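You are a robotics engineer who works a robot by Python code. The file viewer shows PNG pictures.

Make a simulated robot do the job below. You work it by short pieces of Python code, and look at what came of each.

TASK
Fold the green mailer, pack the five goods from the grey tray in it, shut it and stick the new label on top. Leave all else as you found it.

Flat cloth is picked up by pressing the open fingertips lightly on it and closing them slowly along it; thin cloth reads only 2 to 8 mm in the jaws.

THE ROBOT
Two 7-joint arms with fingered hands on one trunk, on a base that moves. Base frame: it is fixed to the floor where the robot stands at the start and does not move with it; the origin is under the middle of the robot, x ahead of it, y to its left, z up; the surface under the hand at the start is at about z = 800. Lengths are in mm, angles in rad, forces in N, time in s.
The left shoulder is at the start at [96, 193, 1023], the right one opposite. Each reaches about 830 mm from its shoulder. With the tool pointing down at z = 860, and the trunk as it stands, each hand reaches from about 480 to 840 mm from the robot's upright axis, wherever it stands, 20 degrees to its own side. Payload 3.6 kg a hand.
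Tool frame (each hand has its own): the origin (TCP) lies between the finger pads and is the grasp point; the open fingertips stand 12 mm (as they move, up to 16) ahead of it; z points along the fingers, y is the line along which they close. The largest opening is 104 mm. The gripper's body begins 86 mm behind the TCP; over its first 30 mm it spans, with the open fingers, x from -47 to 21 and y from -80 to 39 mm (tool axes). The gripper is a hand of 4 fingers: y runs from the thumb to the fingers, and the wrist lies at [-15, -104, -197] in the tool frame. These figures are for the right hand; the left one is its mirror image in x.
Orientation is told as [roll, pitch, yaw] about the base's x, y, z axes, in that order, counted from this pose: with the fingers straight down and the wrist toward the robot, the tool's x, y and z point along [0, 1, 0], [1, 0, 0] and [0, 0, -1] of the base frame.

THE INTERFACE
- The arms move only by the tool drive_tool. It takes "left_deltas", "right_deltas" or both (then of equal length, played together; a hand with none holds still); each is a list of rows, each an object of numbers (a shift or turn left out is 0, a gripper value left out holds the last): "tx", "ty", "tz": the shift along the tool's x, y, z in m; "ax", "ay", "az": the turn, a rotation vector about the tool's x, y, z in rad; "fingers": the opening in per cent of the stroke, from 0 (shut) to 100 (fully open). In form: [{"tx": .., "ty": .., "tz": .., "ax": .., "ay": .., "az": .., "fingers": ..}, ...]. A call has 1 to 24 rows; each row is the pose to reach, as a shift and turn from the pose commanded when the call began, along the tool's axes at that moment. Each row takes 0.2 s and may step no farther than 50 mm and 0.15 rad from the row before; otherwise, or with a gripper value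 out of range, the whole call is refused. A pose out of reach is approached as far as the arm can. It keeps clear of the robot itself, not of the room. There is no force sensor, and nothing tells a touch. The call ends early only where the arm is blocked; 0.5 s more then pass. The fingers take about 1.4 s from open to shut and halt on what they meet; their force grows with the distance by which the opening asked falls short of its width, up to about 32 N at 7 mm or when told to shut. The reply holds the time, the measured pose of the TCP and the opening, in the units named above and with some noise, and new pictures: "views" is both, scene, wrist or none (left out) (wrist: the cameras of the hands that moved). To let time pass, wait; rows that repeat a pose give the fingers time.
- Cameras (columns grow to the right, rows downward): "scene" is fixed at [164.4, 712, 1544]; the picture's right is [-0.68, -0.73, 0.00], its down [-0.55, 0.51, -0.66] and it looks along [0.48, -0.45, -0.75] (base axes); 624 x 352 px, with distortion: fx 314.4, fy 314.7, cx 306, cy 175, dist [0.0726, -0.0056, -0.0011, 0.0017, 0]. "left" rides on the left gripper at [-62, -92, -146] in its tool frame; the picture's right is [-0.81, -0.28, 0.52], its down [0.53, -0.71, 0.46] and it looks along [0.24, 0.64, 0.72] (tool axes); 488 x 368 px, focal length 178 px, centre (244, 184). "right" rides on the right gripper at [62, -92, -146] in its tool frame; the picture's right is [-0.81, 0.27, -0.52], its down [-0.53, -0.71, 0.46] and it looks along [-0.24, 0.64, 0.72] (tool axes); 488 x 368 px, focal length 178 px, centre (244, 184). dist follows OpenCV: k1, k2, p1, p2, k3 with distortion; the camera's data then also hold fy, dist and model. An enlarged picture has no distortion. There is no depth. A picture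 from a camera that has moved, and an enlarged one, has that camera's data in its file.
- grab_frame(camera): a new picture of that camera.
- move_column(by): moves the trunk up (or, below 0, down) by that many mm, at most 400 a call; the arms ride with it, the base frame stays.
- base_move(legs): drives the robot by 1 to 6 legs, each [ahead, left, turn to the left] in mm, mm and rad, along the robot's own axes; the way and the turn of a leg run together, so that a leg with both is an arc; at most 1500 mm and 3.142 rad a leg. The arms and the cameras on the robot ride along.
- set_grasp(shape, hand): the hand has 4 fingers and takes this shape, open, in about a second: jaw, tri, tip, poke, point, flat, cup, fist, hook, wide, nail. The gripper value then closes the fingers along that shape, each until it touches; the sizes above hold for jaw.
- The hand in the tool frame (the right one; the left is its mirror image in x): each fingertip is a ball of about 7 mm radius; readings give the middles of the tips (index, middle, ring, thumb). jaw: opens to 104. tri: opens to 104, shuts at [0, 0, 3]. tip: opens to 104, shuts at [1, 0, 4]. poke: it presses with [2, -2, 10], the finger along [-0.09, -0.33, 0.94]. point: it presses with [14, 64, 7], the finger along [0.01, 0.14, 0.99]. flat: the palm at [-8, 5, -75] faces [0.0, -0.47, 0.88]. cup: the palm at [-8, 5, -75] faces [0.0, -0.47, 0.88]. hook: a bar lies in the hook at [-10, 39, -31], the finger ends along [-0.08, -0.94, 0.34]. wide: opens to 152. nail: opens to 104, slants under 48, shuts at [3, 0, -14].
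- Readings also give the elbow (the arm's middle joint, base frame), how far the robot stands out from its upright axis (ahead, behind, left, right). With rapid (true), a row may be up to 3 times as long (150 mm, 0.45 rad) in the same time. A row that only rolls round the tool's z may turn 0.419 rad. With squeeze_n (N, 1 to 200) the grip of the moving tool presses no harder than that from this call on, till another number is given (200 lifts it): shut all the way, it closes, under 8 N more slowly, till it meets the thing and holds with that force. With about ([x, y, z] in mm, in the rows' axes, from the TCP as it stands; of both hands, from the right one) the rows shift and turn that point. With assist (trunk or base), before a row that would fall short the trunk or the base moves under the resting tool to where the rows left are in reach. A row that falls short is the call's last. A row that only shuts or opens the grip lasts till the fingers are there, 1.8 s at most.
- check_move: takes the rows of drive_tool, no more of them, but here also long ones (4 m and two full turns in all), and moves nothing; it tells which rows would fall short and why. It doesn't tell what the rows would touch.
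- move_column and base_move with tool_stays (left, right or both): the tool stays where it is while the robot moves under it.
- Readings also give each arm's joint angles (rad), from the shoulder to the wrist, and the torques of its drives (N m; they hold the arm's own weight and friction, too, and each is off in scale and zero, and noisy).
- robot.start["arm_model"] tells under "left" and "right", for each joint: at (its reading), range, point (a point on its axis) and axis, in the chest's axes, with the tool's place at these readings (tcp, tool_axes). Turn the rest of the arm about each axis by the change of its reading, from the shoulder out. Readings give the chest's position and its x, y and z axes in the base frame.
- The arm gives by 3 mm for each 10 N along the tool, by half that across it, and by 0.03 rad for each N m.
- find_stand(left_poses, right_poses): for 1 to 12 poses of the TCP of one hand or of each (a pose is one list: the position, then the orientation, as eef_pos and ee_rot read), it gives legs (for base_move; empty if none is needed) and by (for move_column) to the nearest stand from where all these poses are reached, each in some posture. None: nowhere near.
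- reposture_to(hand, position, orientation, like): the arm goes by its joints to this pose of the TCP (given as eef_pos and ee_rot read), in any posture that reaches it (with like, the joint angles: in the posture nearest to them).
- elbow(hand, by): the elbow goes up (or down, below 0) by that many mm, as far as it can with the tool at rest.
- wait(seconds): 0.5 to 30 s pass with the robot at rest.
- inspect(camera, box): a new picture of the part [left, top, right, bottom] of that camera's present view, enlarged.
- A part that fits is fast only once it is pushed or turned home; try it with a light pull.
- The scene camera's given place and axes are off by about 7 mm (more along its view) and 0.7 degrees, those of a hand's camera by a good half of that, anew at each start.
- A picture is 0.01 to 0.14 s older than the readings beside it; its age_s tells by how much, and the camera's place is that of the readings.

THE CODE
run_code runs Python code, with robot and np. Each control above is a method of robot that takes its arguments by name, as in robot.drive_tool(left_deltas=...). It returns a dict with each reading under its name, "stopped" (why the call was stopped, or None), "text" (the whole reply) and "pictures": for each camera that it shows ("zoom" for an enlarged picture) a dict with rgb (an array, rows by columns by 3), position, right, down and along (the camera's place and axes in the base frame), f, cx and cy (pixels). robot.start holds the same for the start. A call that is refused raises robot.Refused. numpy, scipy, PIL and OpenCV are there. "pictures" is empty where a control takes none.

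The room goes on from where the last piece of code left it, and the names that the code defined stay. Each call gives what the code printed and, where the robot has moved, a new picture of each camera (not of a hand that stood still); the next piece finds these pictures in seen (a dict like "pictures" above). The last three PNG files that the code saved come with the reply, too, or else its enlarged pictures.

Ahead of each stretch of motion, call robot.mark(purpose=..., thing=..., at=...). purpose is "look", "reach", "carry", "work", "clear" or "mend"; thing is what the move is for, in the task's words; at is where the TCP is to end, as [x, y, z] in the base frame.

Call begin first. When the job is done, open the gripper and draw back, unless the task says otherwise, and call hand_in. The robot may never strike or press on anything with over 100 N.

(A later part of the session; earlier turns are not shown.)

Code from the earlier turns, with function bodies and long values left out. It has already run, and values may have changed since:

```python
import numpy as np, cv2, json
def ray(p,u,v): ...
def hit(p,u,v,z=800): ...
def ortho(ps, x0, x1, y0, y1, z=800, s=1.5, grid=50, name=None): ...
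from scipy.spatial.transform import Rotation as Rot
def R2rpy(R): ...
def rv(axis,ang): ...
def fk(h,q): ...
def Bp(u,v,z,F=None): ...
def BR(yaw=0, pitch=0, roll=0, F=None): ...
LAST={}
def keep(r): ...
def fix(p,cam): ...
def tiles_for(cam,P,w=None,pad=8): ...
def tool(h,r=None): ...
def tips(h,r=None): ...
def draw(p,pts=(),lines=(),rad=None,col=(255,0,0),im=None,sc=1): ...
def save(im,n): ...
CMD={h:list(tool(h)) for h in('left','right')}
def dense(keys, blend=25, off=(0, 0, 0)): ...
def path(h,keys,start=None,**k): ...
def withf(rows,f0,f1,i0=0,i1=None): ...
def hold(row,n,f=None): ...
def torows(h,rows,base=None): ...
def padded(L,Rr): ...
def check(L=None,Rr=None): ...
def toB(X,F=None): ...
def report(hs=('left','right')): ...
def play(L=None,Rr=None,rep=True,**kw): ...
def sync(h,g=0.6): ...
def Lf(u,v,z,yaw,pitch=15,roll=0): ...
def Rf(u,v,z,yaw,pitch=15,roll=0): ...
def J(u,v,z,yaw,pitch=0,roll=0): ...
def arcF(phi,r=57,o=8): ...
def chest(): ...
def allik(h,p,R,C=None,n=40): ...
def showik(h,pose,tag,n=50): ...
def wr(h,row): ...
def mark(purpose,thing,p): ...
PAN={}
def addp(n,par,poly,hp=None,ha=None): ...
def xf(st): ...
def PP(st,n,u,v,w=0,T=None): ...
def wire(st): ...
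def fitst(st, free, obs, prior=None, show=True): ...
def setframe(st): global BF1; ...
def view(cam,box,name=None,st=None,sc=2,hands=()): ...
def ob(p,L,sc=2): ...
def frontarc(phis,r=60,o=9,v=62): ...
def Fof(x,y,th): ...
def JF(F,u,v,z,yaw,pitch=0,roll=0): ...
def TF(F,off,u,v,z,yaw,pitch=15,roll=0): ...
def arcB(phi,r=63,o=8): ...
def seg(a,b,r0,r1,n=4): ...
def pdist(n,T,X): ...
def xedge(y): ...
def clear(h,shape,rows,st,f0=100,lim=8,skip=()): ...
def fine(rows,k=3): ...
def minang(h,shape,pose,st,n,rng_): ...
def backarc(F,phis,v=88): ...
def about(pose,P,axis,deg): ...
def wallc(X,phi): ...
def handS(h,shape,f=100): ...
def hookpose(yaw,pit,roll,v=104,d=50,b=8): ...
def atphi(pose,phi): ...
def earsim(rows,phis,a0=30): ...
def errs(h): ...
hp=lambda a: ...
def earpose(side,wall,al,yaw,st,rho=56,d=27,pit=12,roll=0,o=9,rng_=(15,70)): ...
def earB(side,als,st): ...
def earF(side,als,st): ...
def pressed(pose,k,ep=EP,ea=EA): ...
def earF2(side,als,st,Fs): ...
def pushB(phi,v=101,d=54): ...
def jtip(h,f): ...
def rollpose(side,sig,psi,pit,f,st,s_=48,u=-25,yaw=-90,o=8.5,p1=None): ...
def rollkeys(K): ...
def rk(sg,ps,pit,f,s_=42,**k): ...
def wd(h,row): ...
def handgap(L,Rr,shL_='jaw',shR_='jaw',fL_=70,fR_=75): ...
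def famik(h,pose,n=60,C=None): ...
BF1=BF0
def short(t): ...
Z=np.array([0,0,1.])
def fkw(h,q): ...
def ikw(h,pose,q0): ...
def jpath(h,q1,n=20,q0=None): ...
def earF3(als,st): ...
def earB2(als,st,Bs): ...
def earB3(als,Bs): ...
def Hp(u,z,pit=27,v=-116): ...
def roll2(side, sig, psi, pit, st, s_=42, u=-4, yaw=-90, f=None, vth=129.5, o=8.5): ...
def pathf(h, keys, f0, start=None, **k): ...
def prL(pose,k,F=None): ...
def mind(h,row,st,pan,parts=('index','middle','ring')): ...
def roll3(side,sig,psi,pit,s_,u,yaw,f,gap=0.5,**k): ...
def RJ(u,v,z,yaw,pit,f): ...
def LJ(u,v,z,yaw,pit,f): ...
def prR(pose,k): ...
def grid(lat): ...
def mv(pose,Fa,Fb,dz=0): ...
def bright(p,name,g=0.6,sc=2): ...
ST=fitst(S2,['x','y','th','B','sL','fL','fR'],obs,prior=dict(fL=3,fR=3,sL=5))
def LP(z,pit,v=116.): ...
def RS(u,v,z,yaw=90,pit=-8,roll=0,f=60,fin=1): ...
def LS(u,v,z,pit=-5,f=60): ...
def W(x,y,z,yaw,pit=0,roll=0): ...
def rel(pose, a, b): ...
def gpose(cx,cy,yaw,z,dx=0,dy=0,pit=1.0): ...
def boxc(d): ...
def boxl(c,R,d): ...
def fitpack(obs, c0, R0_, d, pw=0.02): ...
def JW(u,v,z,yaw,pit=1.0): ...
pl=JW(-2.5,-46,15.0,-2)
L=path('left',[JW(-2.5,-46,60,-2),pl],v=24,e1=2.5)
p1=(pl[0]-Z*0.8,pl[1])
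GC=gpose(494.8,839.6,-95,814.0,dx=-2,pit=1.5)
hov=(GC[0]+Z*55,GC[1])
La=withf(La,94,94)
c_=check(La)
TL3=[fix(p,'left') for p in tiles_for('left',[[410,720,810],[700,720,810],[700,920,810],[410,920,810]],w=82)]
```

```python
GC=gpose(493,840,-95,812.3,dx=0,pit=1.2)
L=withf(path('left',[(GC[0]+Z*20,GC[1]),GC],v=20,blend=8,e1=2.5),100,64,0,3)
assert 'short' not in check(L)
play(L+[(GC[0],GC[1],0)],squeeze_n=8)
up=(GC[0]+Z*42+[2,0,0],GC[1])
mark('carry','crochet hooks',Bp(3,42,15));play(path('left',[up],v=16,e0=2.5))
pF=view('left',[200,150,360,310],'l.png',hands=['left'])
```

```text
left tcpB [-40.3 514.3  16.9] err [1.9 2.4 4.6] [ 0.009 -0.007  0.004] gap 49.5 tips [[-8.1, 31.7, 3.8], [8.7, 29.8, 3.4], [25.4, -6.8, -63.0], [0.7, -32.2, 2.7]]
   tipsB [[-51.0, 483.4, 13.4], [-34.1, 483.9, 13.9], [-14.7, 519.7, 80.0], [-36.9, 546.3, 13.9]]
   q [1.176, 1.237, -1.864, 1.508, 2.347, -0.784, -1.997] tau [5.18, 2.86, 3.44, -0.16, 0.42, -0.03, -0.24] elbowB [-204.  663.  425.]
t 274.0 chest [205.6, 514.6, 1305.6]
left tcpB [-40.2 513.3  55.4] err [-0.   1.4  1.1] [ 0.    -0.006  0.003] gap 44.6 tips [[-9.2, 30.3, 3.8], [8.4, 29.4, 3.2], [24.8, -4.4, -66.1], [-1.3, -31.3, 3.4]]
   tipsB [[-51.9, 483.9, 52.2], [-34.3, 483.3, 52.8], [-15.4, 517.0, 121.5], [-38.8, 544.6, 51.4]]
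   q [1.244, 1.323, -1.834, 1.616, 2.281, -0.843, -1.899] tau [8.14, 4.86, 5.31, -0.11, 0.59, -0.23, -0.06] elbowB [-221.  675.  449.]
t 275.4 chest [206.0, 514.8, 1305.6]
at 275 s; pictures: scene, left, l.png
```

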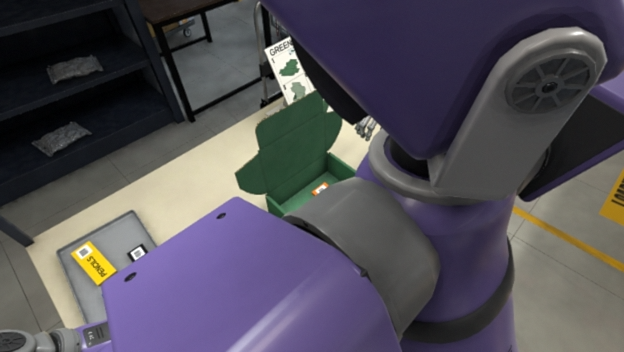

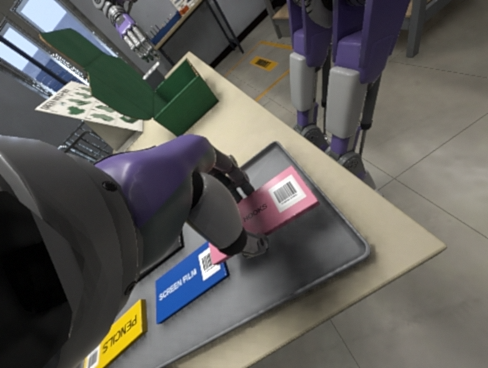

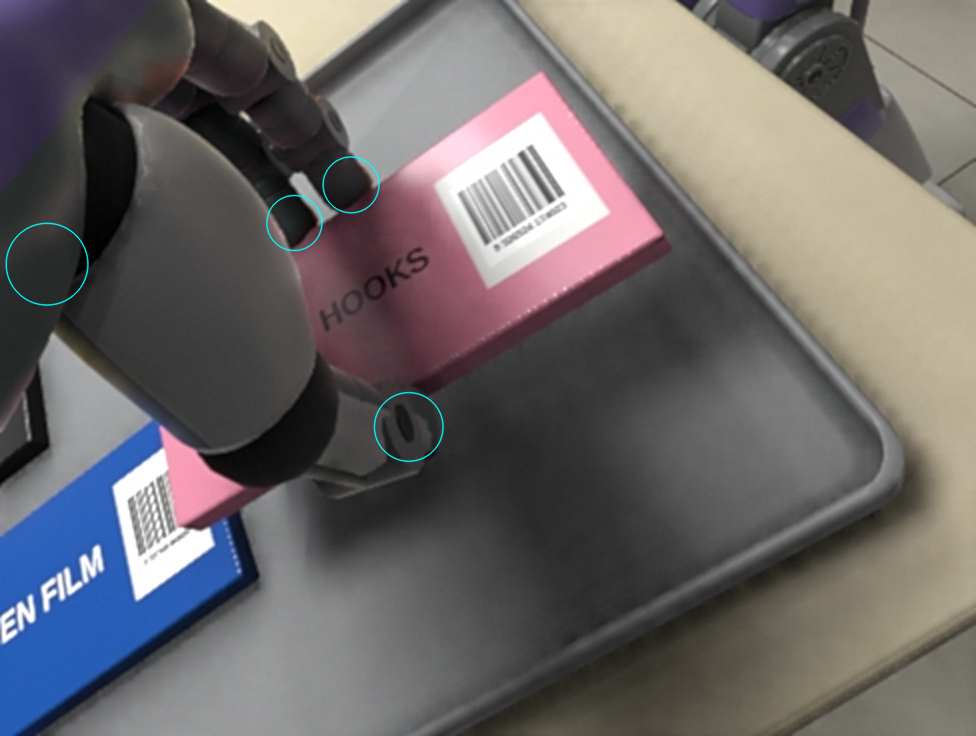

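```python
dC=(122.5,49.2,9)
c,Rp=fitpack([(pF,543,72,(-1,-1,1)),(pF,664,236,(-1,1,1)),(pF,671,249,(-1,1,-1)),(pF,178,526,(1,1,1)),(pF,203,529,(1,1,-1))],tool('left')[0]-Z*8,rv([0,0,1],np.radians(-5)),dC)
p,R=tool('left');print(c.round(1),(R.T@(c-p)).round(1),np.degrees(Rot.from_matrix(Rp).as_euler('xyz')).round(1))
print(((tips('left')-c)@Rp).round(1))
save(draw(pF,lines=boxl(c,Rp,dC),im=pF['im'].copy(),sc=2,col=(0,255,0)),'l.png')
HELD=(R.T@(c-p),R.T@Rp)
```

```text
res [0.4 0.3 0.6 0.2 0.1]
[493.1 840.8 847.8] [-1.9  0.6  7.6] [-1.8 -0.7 -2.9]
[[ -8.2 -29.5   3.5]
 [  9.4 -29.1   4. ]
 [ 27.4   3.3  73.6]
 [  1.7  31.8   4.6]]
at 275 s; pictures: l.png
```

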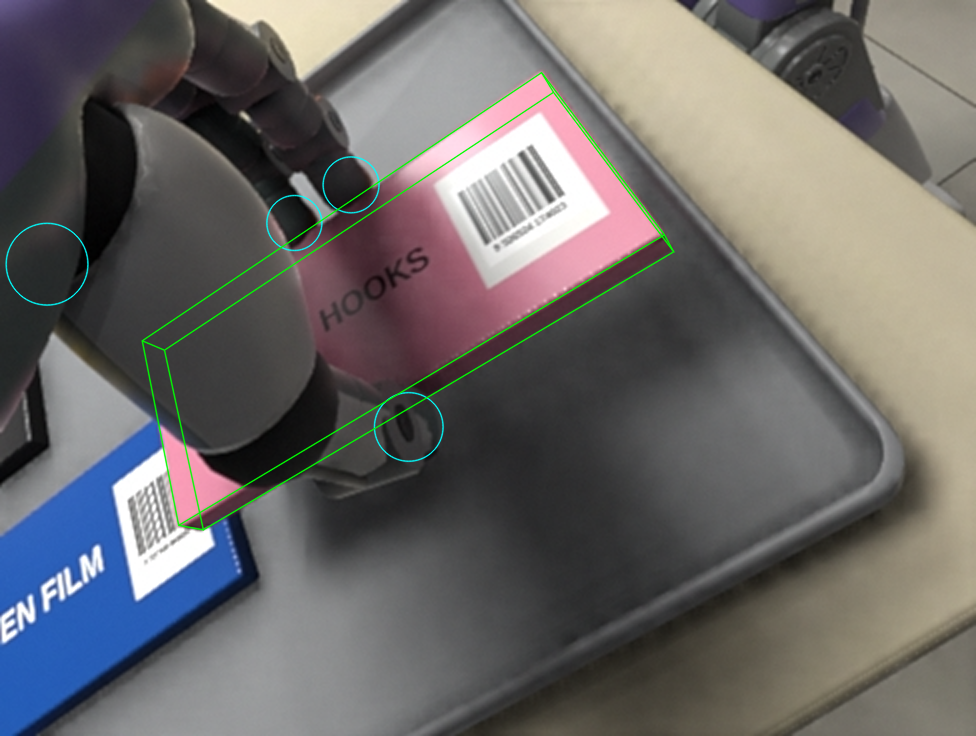

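```python
def packclear(rows,d,lim=10):
    T=xf(ST);out={}
    g=np.array([[a*d[0]/2,b*d[1]/2,c_*d[2]/2] for a in np.linspace(-1,1,9) for b in np.linspace(-1,1,5) for c_ in(-1,1)])
    for i,(p,R,f) in enumerate(fine(rows) if 0 else rows):
        X=p+(HELD[0]+g@HELD[1].T)@R.T
        for n in PAN:
            dd=pdist(n,T,X).min()
            if n!='base' and dd<lim and dd<out.get(n,(1e9,))[0]: out[n]=(round(float(dd),1),i)
    return out
def placepose(u,v,zc,yaw0=-90,pit=1.2):
    R=BR(yaw0,pit);a=R@HELD[1][:,0];a=a*np.sign(a@BF1[1])
    R=BR(yaw0-np.degrees(np.arctan2(a@BF1[2],a@BF1[1])),pit)
    return Bp(u,v,zc)-R@HELD[0],R
def carryrows(pl,via):
    b=toB(pl[0]);R=pl[1]
    La=path('left',via+[(Bp(b[0]-8,max(b[1]+60,150),120),R),(Bp(b[0]-2,b[1]+2,116),R),(Bp(b[0],b[1],80),R),pl],v=38,blend=30,e0=2.5,e1=4)
    return La
pl=placepose(3,42,6.8-0.8)
L=carryrows(pl,[W(500,790,900,-94,1.2)])
print(toB(pl[0]).round(1),len(L),[wd('left',r) for r in L[::3]],clear('left','jaw',L,ST,62,lim=12,skip=('base',)),packclear(L,dC,14))
c_=check(L);print(c_);assert 'short' not in c_
```

```text
[ 4.9 42.7 13.6] 19 [450, 393, 369, 376, 415, 475, 498] index-table:4.3@18 middle-table:4.3@18 thumb-table:3.2@18 ring-table:7.8@18 {'B': (11.8, 18)}
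every row is in reach
at 275 s; pictures: scene
```

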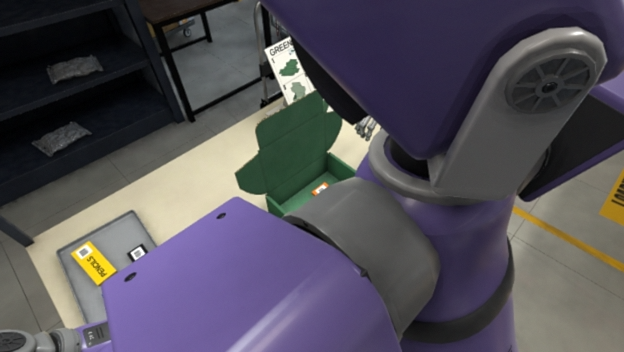

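```python
mark('carry','crochet hooks',pl[0]);play(L)
pL=view('left',[130,80,390,340],'l.png',ST,hands=['left'])
```

```text
left tcpB [ 6.3 43.3 16.4] err [1.4 0.6 2.8] [-0.    -0.002  0.005] gap 44.8 tips [[-9.7, 29.0, 3.3], [8.8, 29.0, 3.4], [24.8, -4.4, -66.1], [-0.9, -32.4, 3.5]]
   tipsB [[-4.2, 14.5, 13.7], [14.3, 14.0, 13.6], [31.1, 48.4, 82.4], [6.3, 75.6, 12.2]]
   q [1.267, 0.145, -1.932, 1.388, 1.37, -0.45, -0.339] tau [13.14, -3.35, 5.82, 1.13, 0.13, 0.51, -0.03] elbowB [-32. 396. 354.]
t 279.7 chest [206.1, 514.8, 1305.4]
at 280 s; pictures: scene, left, l.png
```

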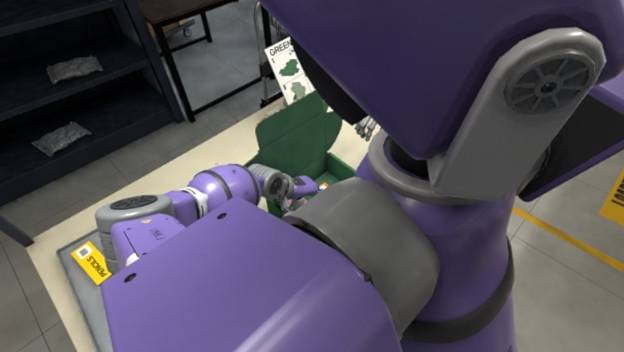

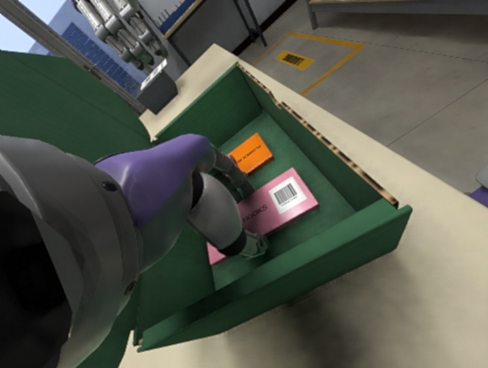

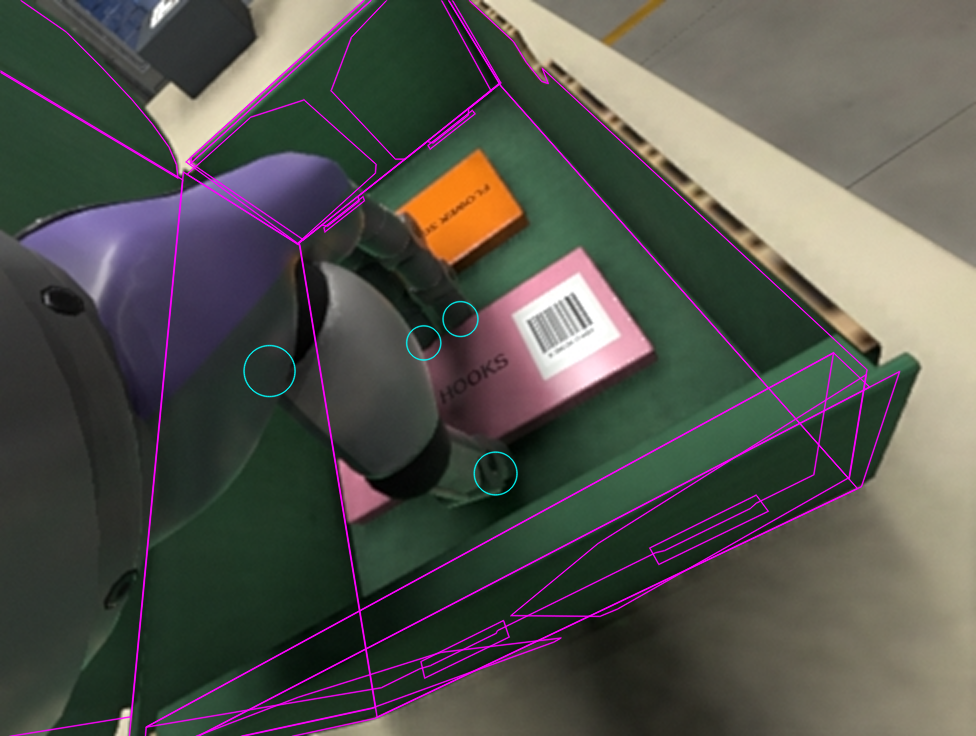

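```python
def release(pl,f,thing,dz=1.5):
    b=toB(pl[0]);mark('clear',thing,Bp(b[0],b[1],115))
    p1=pl[0]+Z*dz;play([(p1,pl[1],None),(p1,pl[1],f)],rep=False);print('open',LAST['left_finger_gap'],LAST['left_fingertips'])
def outrows(pl,via,f0,f1):
    b=toB(pl[0]);R=pl[1]
    La=path('left',[(Bp(b[0],b[1],70),R),(Bp(b[0]-3,b[1]+6,112),R),(Bp(b[0]-8,max(b[1]+70,160),122),R)]+via,v=44,blend=30,e0=2,e1=2.5)
    return withf(La,f0,f1,5,-2)
release(pl,60,'crochet hooks')
GF=gpose(631,836.5,-88.3,813.0,dx=-8,pit=1.2);hov=(GF[0]+Z*42,GF[1])
La=outrows(pl,[W(590,760,895,-89,1.2),hov],60,69)
print(len(La),[wd('left',r) for r in La[::3]],wd('left',GF),clear('left','jaw',La,ST,60,lim=14,skip=('base',)))
c_=check(La+[GF+(None,)]);print(c_);assert 'short' not in c_
mark('reach','screen film',GF[0]);play(La)
TL4=[fix(p,'left') for p in tiles_for('left',[[550,740,810],[860,740,810],[860,900,810],[550,900,810]],w=82)]
o=ortho(TL4,540,880,700,930,z=812,s=3,grid=20,name='o.png')
```

```text
open 62.7 [[-9.4, 37.6, 4.1], [8.3, 38.4, 3.9], [25.6, -6.9, -56.0], [0.5, -40.3, 2.6]]
16 [491, 423, 388, 413, 475, 535] 556 
every row is in reach
left tcpB [ 87.7 508.3  56.1] err [-0.1  0.2  1.1] [ 0.001 -0.001 -0.001] gap 71.6 tips [[-8.7, 41.4, 4.0], [8.6, 42.6, 4.0], [24.8, -7.1, -54.3], [0.8, -42.6, 3.3]]
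   tipsB [[80.2, 466.6, 52.9], [97.5, 465.9, 53.0], [112.2, 517.1, 110.3], [87.3, 550.8, 51.9]]
   q [1.248, 1.009, -1.676, 1.143, 2.337, -1.014, -1.831] tau [12.17, 4.32, 5.91, -1.07, 0.6, -0.06, -0.1] elbowB [-143.  627.  411.]
t 285.1 chest [206.1, 514.9, 1305.4]
at 285 s; pictures: scene, left, o.png
```

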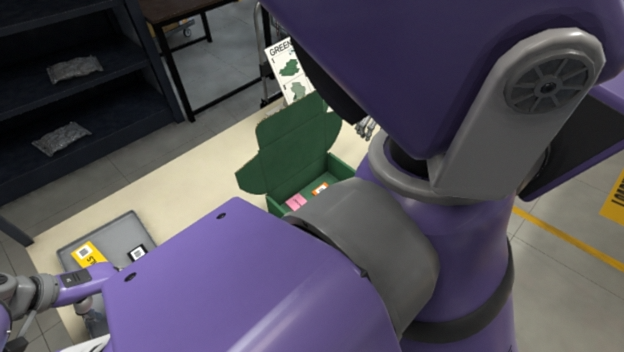

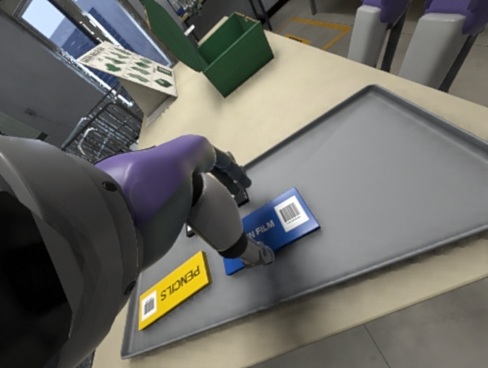

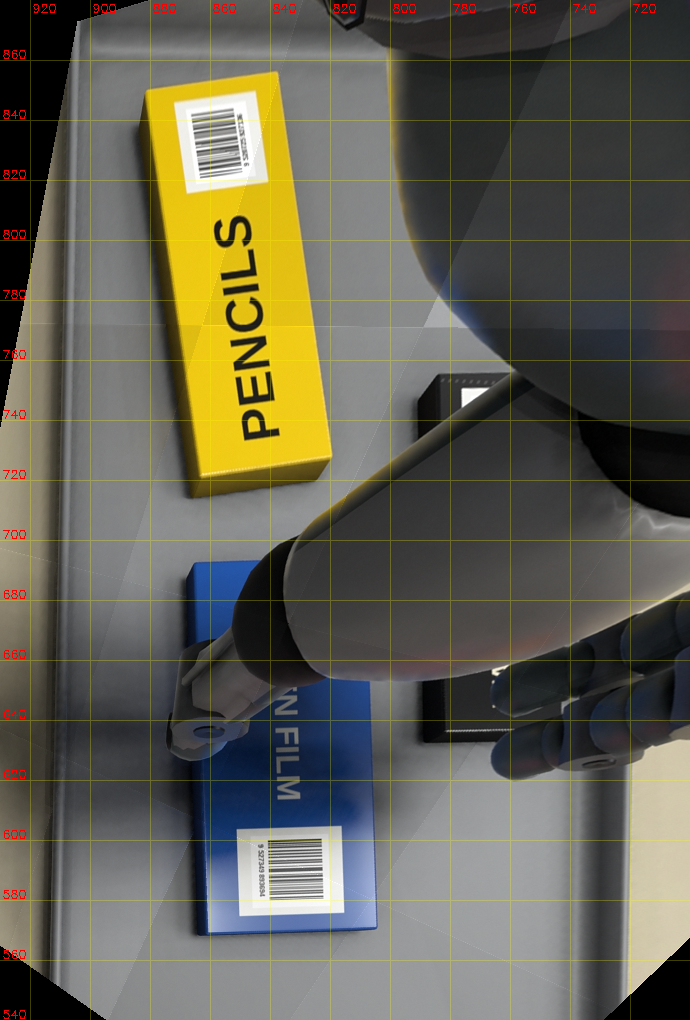

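```python
GF=gpose(631.3,835.6,-88.3,812.6,dx=-10,pit=1.2)
L=path('left',[(GF[0]+Z*18,GF[1]),GF],v=18,blend=8,e1=2.5)
assert 'short' not in check(L)
play(L+[(GF[0],GF[1],0)],squeeze_n=8)
up=(GF[0]+Z*42,GF[1])
mark('carry','screen film',Bp(3,42,24));play(path('left',[up],v=16,e0=2.5))
pF=view('left',[190,150,350,310],'l.png',hands=['left'])
```

```text
left tcpB [ 86.3 510.   16.8] err [0.2 2.9 4.2] [ 0.006 -0.001  0.001] gap 54.2 tips [[-9.6, 29.9, 3.8], [9.1, 29.3, 3.8], [24.8, -6.9, -56.4], [-0.1, -41.0, 2.7]]
   tipsB [[77.6, 479.7, 13.4], [96.3, 480.9, 13.4], [110.8, 518.4, 73.1], [85.0, 550.9, 13.5]]
   q [1.152, 0.92, -1.635, 0.99, 2.361, -1.012, -1.925] tau [10.57, 3.74, 4.16, -0.69, 0.54, 0.13, -0.12] elbowB [-135.  609.  383.]
t 288.0 chest [205.7, 514.5, 1305.4]
left tcpB [ 87.  508.8  56.9] err [0.9 1.7 2.3] [-0.    -0.001  0.   ] gap 50.6 tips [[-8.4, 30.0, 4.3], [7.6, 28.8, 4.3], [24.1, -4.5, -64.0], [0.6, -39.0, 3.0]]
   tipsB [[79.5, 478.5, 53.2], [95.4, 480.1, 53.2], [110.9, 515.3, 120.8], [86.5, 547.7, 53.1]]
   q [1.248, 1.009, -1.679, 1.145, 2.34, -1.011, -1.833] tau [12.36, 4.65, 6.1, -1.64, 0.65, -0.11, -0.08] elbowB [-143.  630.  410.]
t 289.4 chest [206.0, 514.8, 1305.6]
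at 289 s; pictures: scene, left, l.png
```

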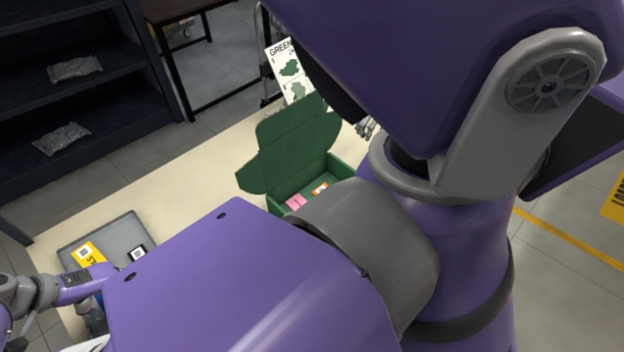

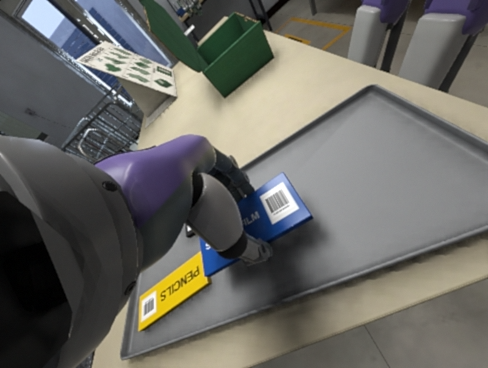

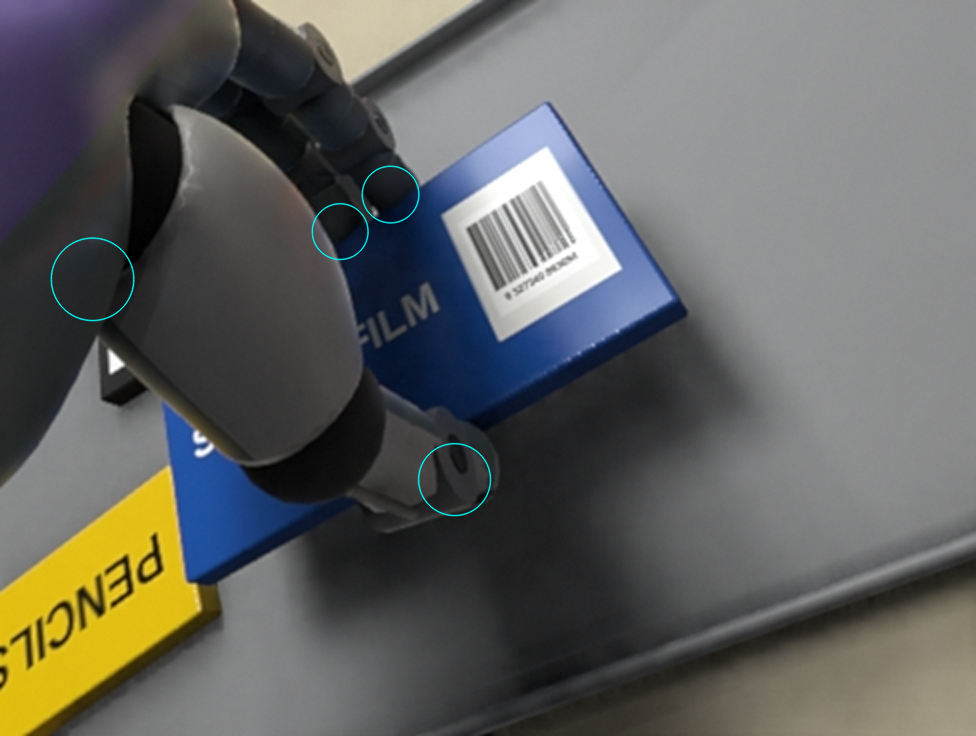

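```python
dB=(123.5,57,8.5)
c,Rp=fitpack([(pF,547,101,(-1,-1,1)),(pF,682,303,(-1,1,1)),(pF,688,314,(-1,1,-1)),(pF,187,580,(1,1,1)),(pF,209,584,(1,1,-1))],tool('left')[0]+[10,4,-8],rv([0,0,1],np.radians(2)),dB)
p,R=tool('left');print(c.round(1),(R.T@(c-p)).round(1),np.degrees(Rot.from_matrix(Rp).as_euler('xyz')).round(1))
print(((tips('left')-c)@Rp).round(1))
save(draw(pF,lines=boxl(c,Rp,dB),im=pF['im'].copy(),sc=2,col=(0,255,0)),'l.png')
HELD=(R.T@(c-p),R.T@Rp)
pl=placepose(3,42,2.3+9+4.25-0.8)
L=carryrows(pl,[W(590,770,900,-89,1.2)])
print(toB(pl[0]).round(1),len(L),[wd('left',r) for r in L[::3]],clear('left','jaw',L,ST,66,lim=12,skip=('base',)),packclear(L,dB,14))
c_=check(L);print(c_);assert 'short' not in c_
```

```text
res [0.2 0.2 0.3 0.3 0.3]
[631.1 837.5 847.4] [ 8.9 -0.5  9.5] [-4.  -2.3  3.4]
[[-17.9 -30.2   4.5]
 [ -1.9 -29.4   3.9]
 [ 18.3   0.1  72.9]
 [ -6.9  38.4   8.7]]
[-5.9 42.  24.3] 19 [527, 453, 404, 382, 402, 462, 484]  {'B': (11.7, 18)}
every row is in reach
at 289 s; pictures: scene, l.png
```

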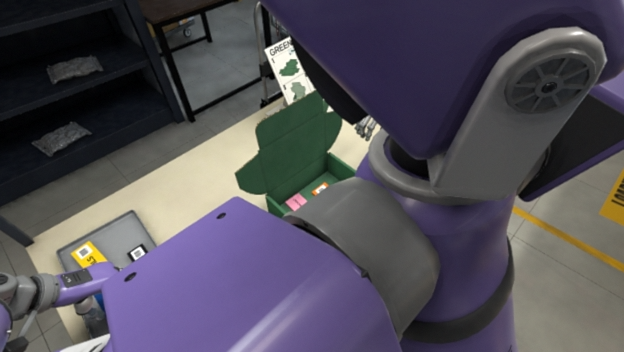

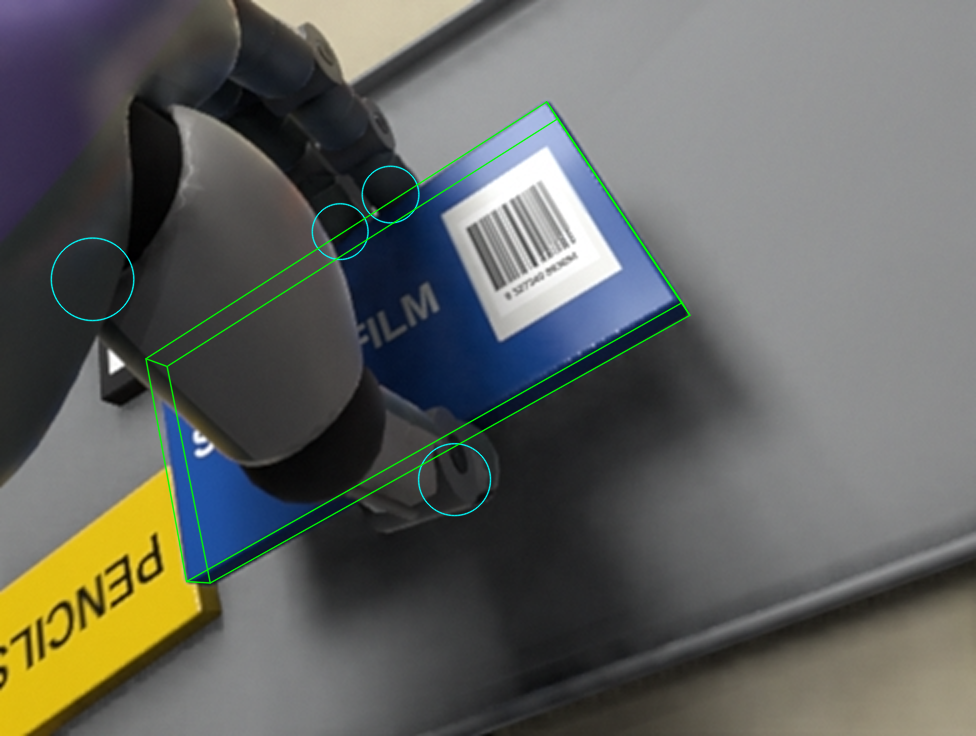

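```python
pl=placepose(3,40.5,2.3+9+4.25-1.5)
L=carryrows(pl,[W(590,770,900,-89,1.2)])
assert 'short' not in check(L)
mark('carry','screen film',pl[0]);play(L)
pL=view('left',[130,80,390,340],'l.png',ST,hands=['left'])
```

```text
left tcpB [-4.5 41.1 24.8] err [1.4 0.6 1.2] [ 0.003  0.003 -0.   ] gap 50.5 tips [[-9.3, 29.7, 4.2], [7.6, 28.8, 4.3], [24.8, -3.5, -66.3], [-1.4, -38.9, 2.9]]
   tipsB [[-14.7, 11.6, 21.2], [2.2, 12.0, 21.0], [20.6, 45.0, 91.0], [-4.8, 80.0, 21.2]]
   q [1.295, 0.15, -1.958, 1.454, 1.286, -0.449, -0.218] tau [13.47, -3.0, 6.24, 0.91, 0.19, 0.73, -0.02] elbowB [-33. 397. 358.]
t 293.7 chest [206.1, 514.7, 1305.4]
at 294 s; pictures: scene, left, l.png
```

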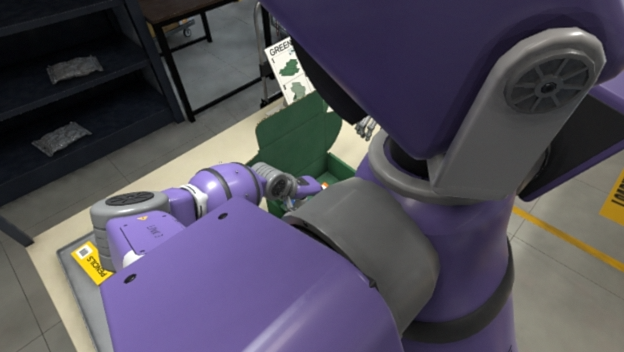

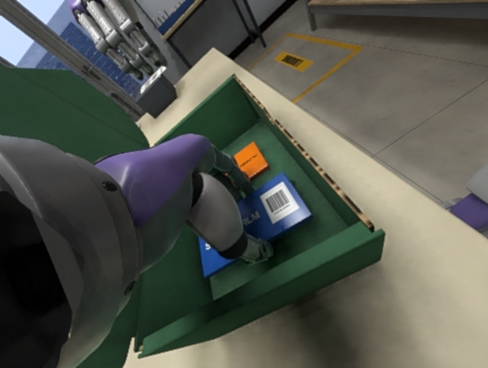

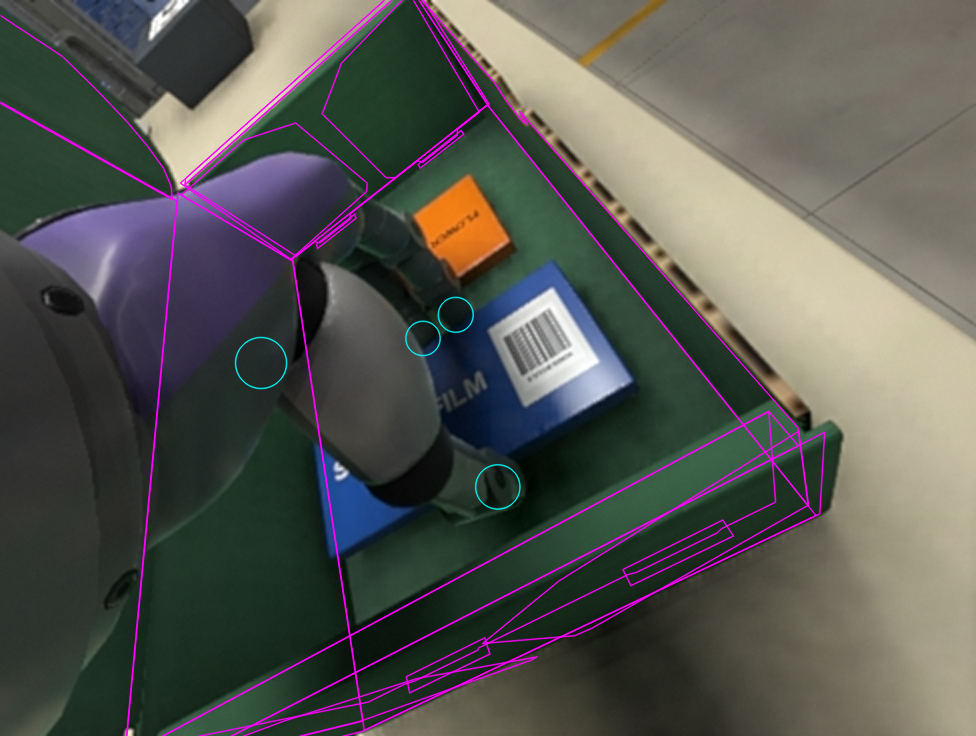

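```python
release(pl,68,'screen film',dz=0.5)
s0=fix(robot.start['pictures']['scene'],'scene')
bright(s0,'s0.png',g=0.55)
pR=view('right',[20,0,220,260],None);bright(pR,'r.png',g=0.7)
pL=view('left',[130,80,390,340],'l.png',None,hands=['left'])
```

```text
open 70.5 [[-8.5, 41.5, 4.3], [9.3, 42.5, 4.6], [25.4, -7.1, -56.2], [0.0, -44.3, 2.8]]
at 295 s; pictures: scene, left, s0.png, r.png, l.png
```

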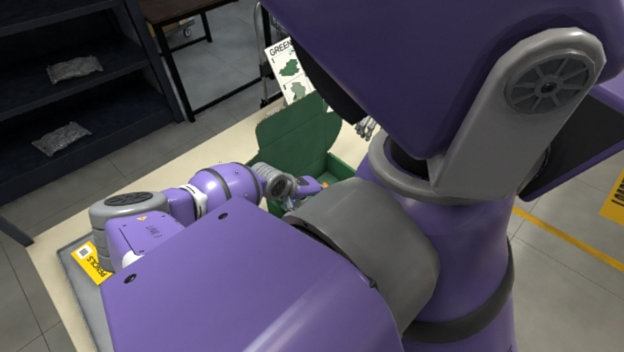

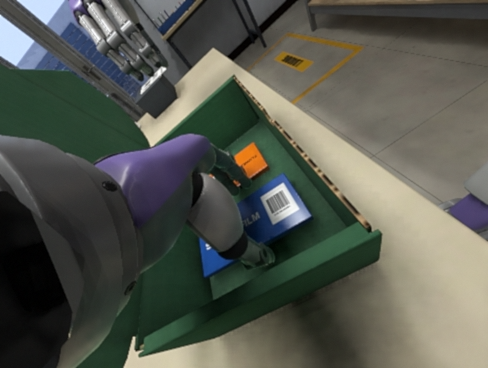

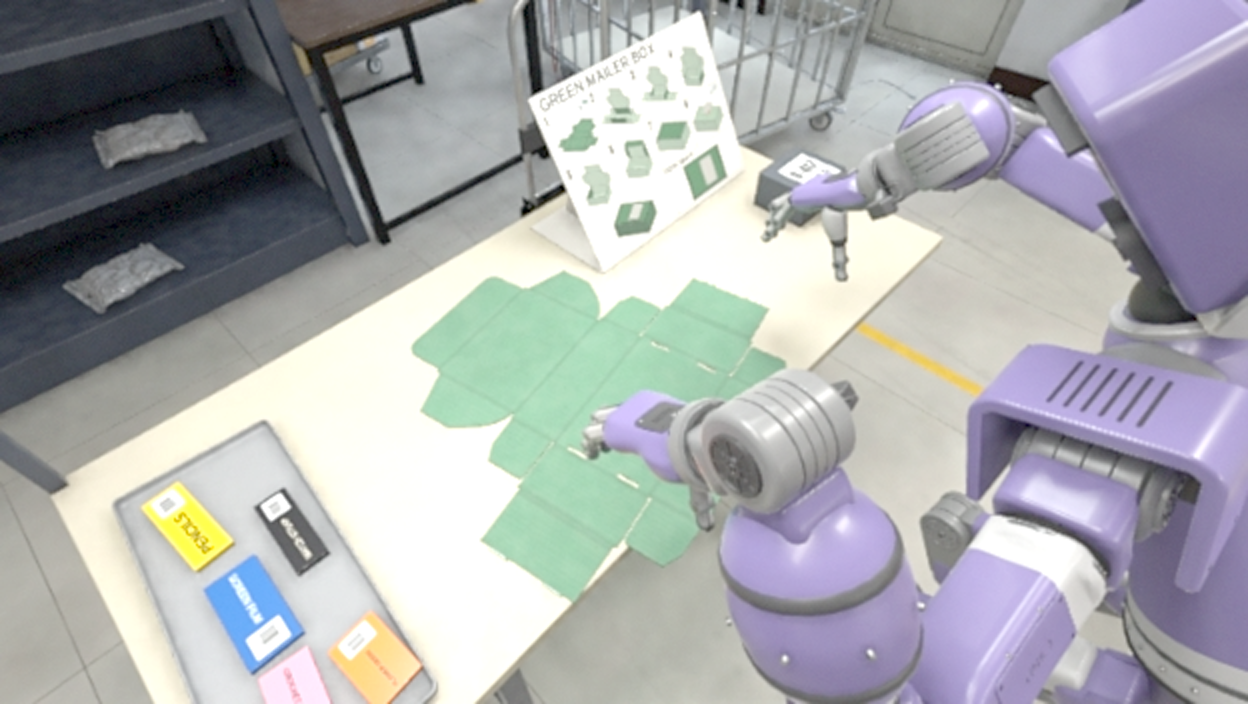

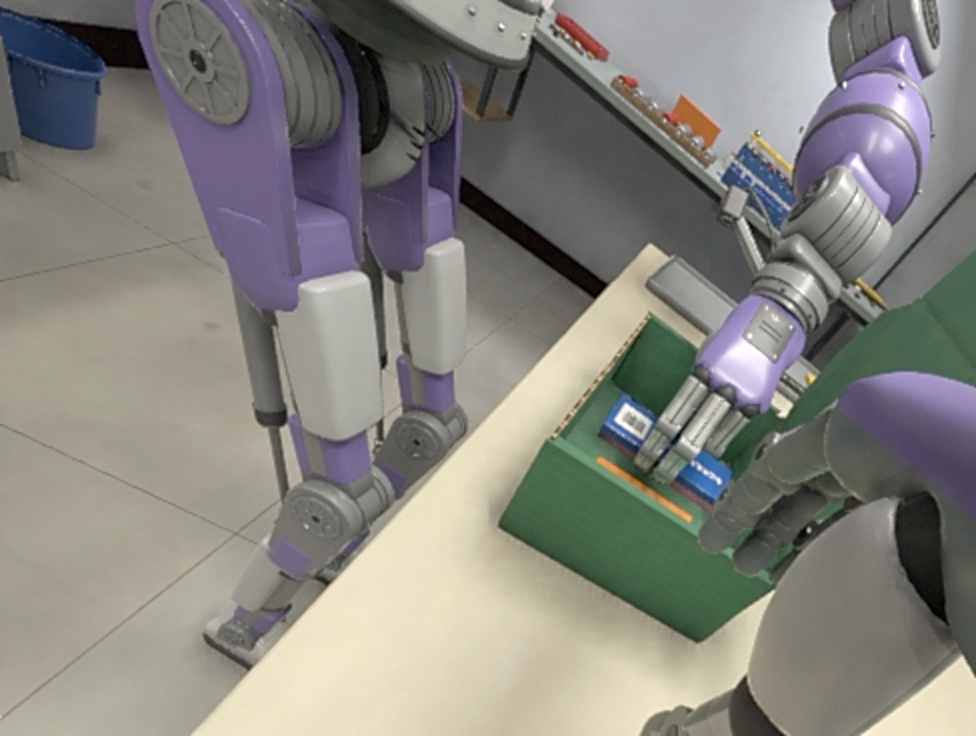

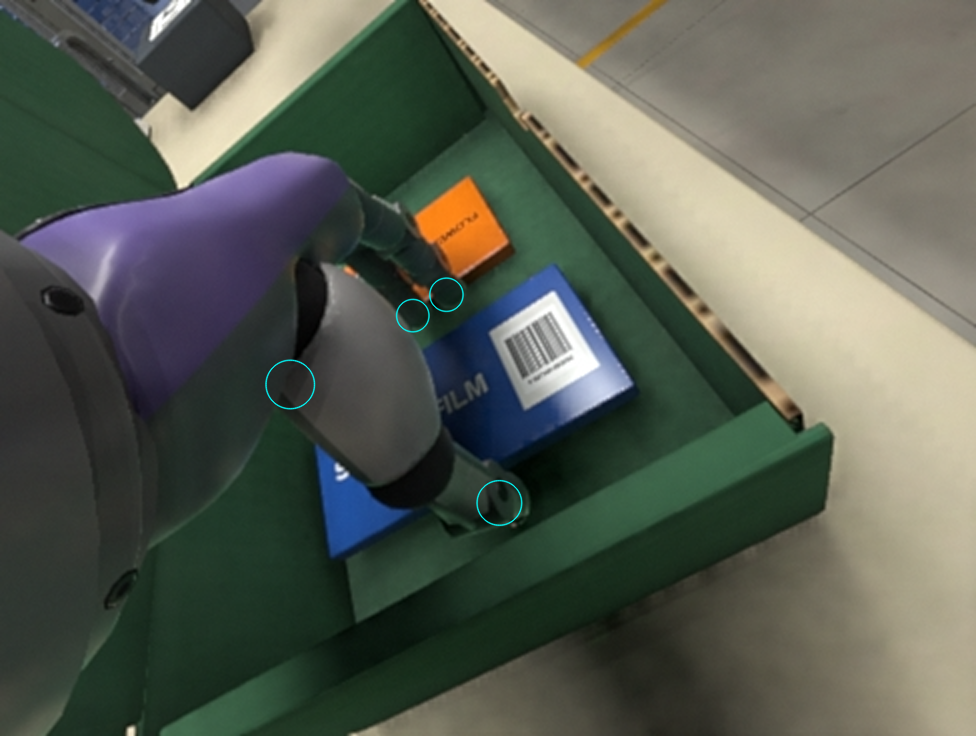

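```python
for (c_,r_) in[(497,700),(518,672),(535,700)]:
    d=ray(s0,c_/2,r_/2);print([(s0['position']+d*(x-s0['position'][0])/d[0]).round() for x in(400,420,440,460)])
for (c_,r_) in[(315,520),(418,438),(200,62),(235,630)]:
    d=ray(pR,c_/2,r_/2);print([(pR['position']+d*(y-pR['position'][1])/d[1]).round() for y in(340,360,380,540,560)])
print([l for l in robot.start['text'].split('\n') if 'stands' in l or 'trunk' in l or 'chest' in l])
r=robot.find_stand(left_poses=[list(gpose(789,851,-81.8,813,dx=-12)[0])+list(R2rpy(gpose(789,851,-81.8,813)[1]))]);print(r['text'])
```

```text
[array([400., 689., 707.]), array([420., 688., 635.]), array([440., 686., 564.]), array([460., 684., 493.])]
[array([400., 655., 730.]), array([420., 651., 661.]), array([440., 646., 591.]), array([460., 642., 522.])]
[array([400., 649., 581.]), array([420., 644., 499.]), array([440., 639., 418.]), array([460., 634., 336.])]
[array([286., 340., 521.]), array([275., 360., 491.]), array([264., 380., 462.]), array([177., 540., 223.]), array([166., 560., 193.])]
[array([353., 340., 702.]), array([345., 360., 683.]), array([338., 380., 663.]), array([281., 540., 506.]), array([274., 560., 487.])]
[array([168., 340., 875.]), array([150., 360., 865.]), array([133., 380., 855.]), array([ -7., 540., 777.]), array([-25., 560., 767.])]
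[array([218., 340., 206.]), array([203., 360., 158.]), array([188., 380., 111.]), array([  70.,  540., -270.]), array([  55.,  560., -318.])]
['trunk travel left (down, up): [-250.0, 286.0]', 'stands out: [556.0, 292.0, 580.0, 278.0]', 'chest position: [80.1, 0.1, 1034.8]', 'chest axes: [[0.8012, 0.0, -0.5984], [0.0, 1.0, 0.0], [0.5984, 0.0, 0.8012]]']
legs: []
by: -400.0
at 295 s; pictures: scene
```

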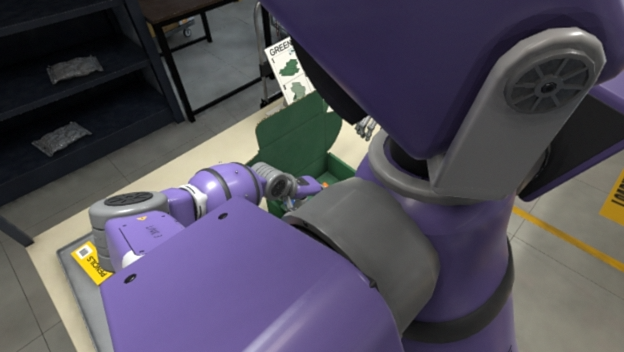

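```python
for (c_,r_) in[(745,512),(757,518),(765,510)]:
    X=hit(s0,c_/2,r_/2,0);print(X.round(),'inset',round(X[0]-xedge(X[1])))
q=np.array(LAST['left_joint angles']);p,R,P,A=fk('left',q);print(P.round())
print(robot.start['arm_model']['left'])
```

```text
[509. -61.   0.] inset 84
[478. -71.   0.] inset 51
[ 478. -104.    0.] inset 50
[[  20.  125.    0.]
 [  20.  193.    0.]
 [ 109.  207.  -25.]
 [ 318.  214.  -95.]
 [ 358.  139. -141.]
 [ 385.  -36. -225.]
 [ 391.  -70. -268.]]
{'at': [0.26442, 1.35106, 1.33204, 1.91183, 1.56137, -1.88949, 0.13387], 'range': [[-1.15192, 2.96706], [-0.40143, 2.56563], [-2.56563, 2.56563], [0.03491, 2.51327], [-2.86234, 2.86234], [-2.00713, 2.00713], [-3.00197, 3.00197]], 'point': [[20.0, 124.6, 0.0], [20.0, 192.6, 0.0], [25.3, 284.0, -19.7], [37.2, 503.3, -37.1], [35.1, 520.5, 58.0], [27.8, 495.6, 252.1], [80.6, 495.6, 236.7]], 'axis': [[0.0, -1.0, 0.0], [0.9653, 0.0, 0.2613], [-0.0569, -0.976, 0.2104], [0.9982, -0.0515, 0.0311], [0.0374, 0.1269, -0.9912], [-0.0377, -0.991, -0.1283], [-0.96, 0.0003, 0.2798]], 'slides': [False, False, False, False, False, False, False], 'tcp': [229.5, 480.6, 156.5], 'tool_axes': [[0.0004, 1.0, 0.0002], [0.8013, -0.0004, 0.5983], [0.5983, -0.0001, -0.8013]]}
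at 295 s; pictures: none, as the robot has not moved
```

```python
GW=gpose(697.3,766,-89.2,812.8,dx=-1,pit=1.2);hov=(GW[0]+Z*42,GW[1])
La=outrows(pl,[W(640,715,895,-89,1.2),hov],68,46)
print(len(La),[wd('left',r) for r in La[::3]],wd('left',hov),wd('left',GW),clear('left','jaw',La,ST,68,lim=14,skip=('base',)))
c_=check(La);print(c_);assert 'short' not in c_
mark('reach','watch strap',GW[0]);play(La)
r=keep(robot.move_column(by=-100,tool_stays='both'));print(r['text'])
for h in('left','right'): print(h,(tool(h)[0]-CMD[h][0]).round(1))
pR=view('right',[20,0,220,260],None);bright(pR,'r.png',g=0.7)
TL5=[fix(p,'left') for p in tiles_for('left',[[600,700,810],[860,700,810],[860,900,810],[600,900,810]],w=82)]
o=ortho(TL5,600,880,700,930,z=813,s=3,grid=20,name='o.png')
```

```text
15 [479, 410, 392, 446, 538] 569 589 
every row is in reach
left tcpB [159.8 439.5  56.3] err [-1.2  1.8  1.5] [-0.005 -0.001  0.001] gap 48.2 tips [[-9.6, 30.4, 4.8], [8.9, 31.6, 3.8], [24.2, -7.0, -55.3], [0.2, -31.7, 3.3]]
   tipsB [[150.6, 408.8, 52.3], [169.1, 407.9, 53.3], [183.8, 448.2, 111.4], [159.6, 471.1, 52.2]]
   q [1.265, 0.707, -1.588, 0.84, 2.274, -1.1, -1.768] tau [15.47, 3.28, 4.38, -0.73, 0.57, -0.07, -0.07] elbowB [-83. 557. 386.]
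t 298.8 chest [205.9, 514.8, 1305.5]
time: 300.9
left_eef_pos: [695.9, 768.6, 856.3]
left_ee_rot: [0.001, -0.025, -1.553]
left_finger_gap: 48.2
left_shape: tri
left_fingertips: [[-9.6, 30.4, 4.8], [8.9, 31.6, 3.8], [24.2, -7.0, -55.3], [0.2, -31.7, 3.3]]
left_joint angles: [1.726, 1.054, -1.609, 1.459, 2.154, -1.058, -1.421]
left_joint torques: [12.79, 1.41, 6.76, -1.29, 0.78, 0.16, -0.12]
left_elbow: [449.4, 963.9, 1144.1]
right_eef_pos: [542.2, 98.1, 935.2]
right_ee_rot: [-0.003, -0.211, 1.57]
right_finger_gap: 62.3
right_shape: jaw
right_fingertips: [[6.0, 37.7, 4.6], [-11.1, 38.7, 4.1], [-27.7, 39.3, 0.5], [0.1, -38.6, 2.9]]
right_joint angles: [0.0, 1.33, 0.414, 1.553, -0.935, 1.62, 1.459]
right_joint torques: [9.07, 11.88, 9.6, 0.45, 0.57, 0.33, -0.01]
right_elbow: [275.7, 16.5, 1129.9]
trunk travel left (down, up): [-425.0, 111.0]
robot x, y, heading: [213.3, 513.2, 0.004]
stands out: [540.0, 260.0, 512.0, 637.0]
chest position: [259.3, 512.8, 1204.4]
chest axes: [[0.9002, 0.0001, -0.4355], [-0.0001, 1.0, 0.0], [0.4355, 0.0001, 0.9002]]
left [-0.4  2.6  1.5]
right [ 0.1 -0.4  0.3]
at 301 s; pictures: scene, left, r.png, o.png
```

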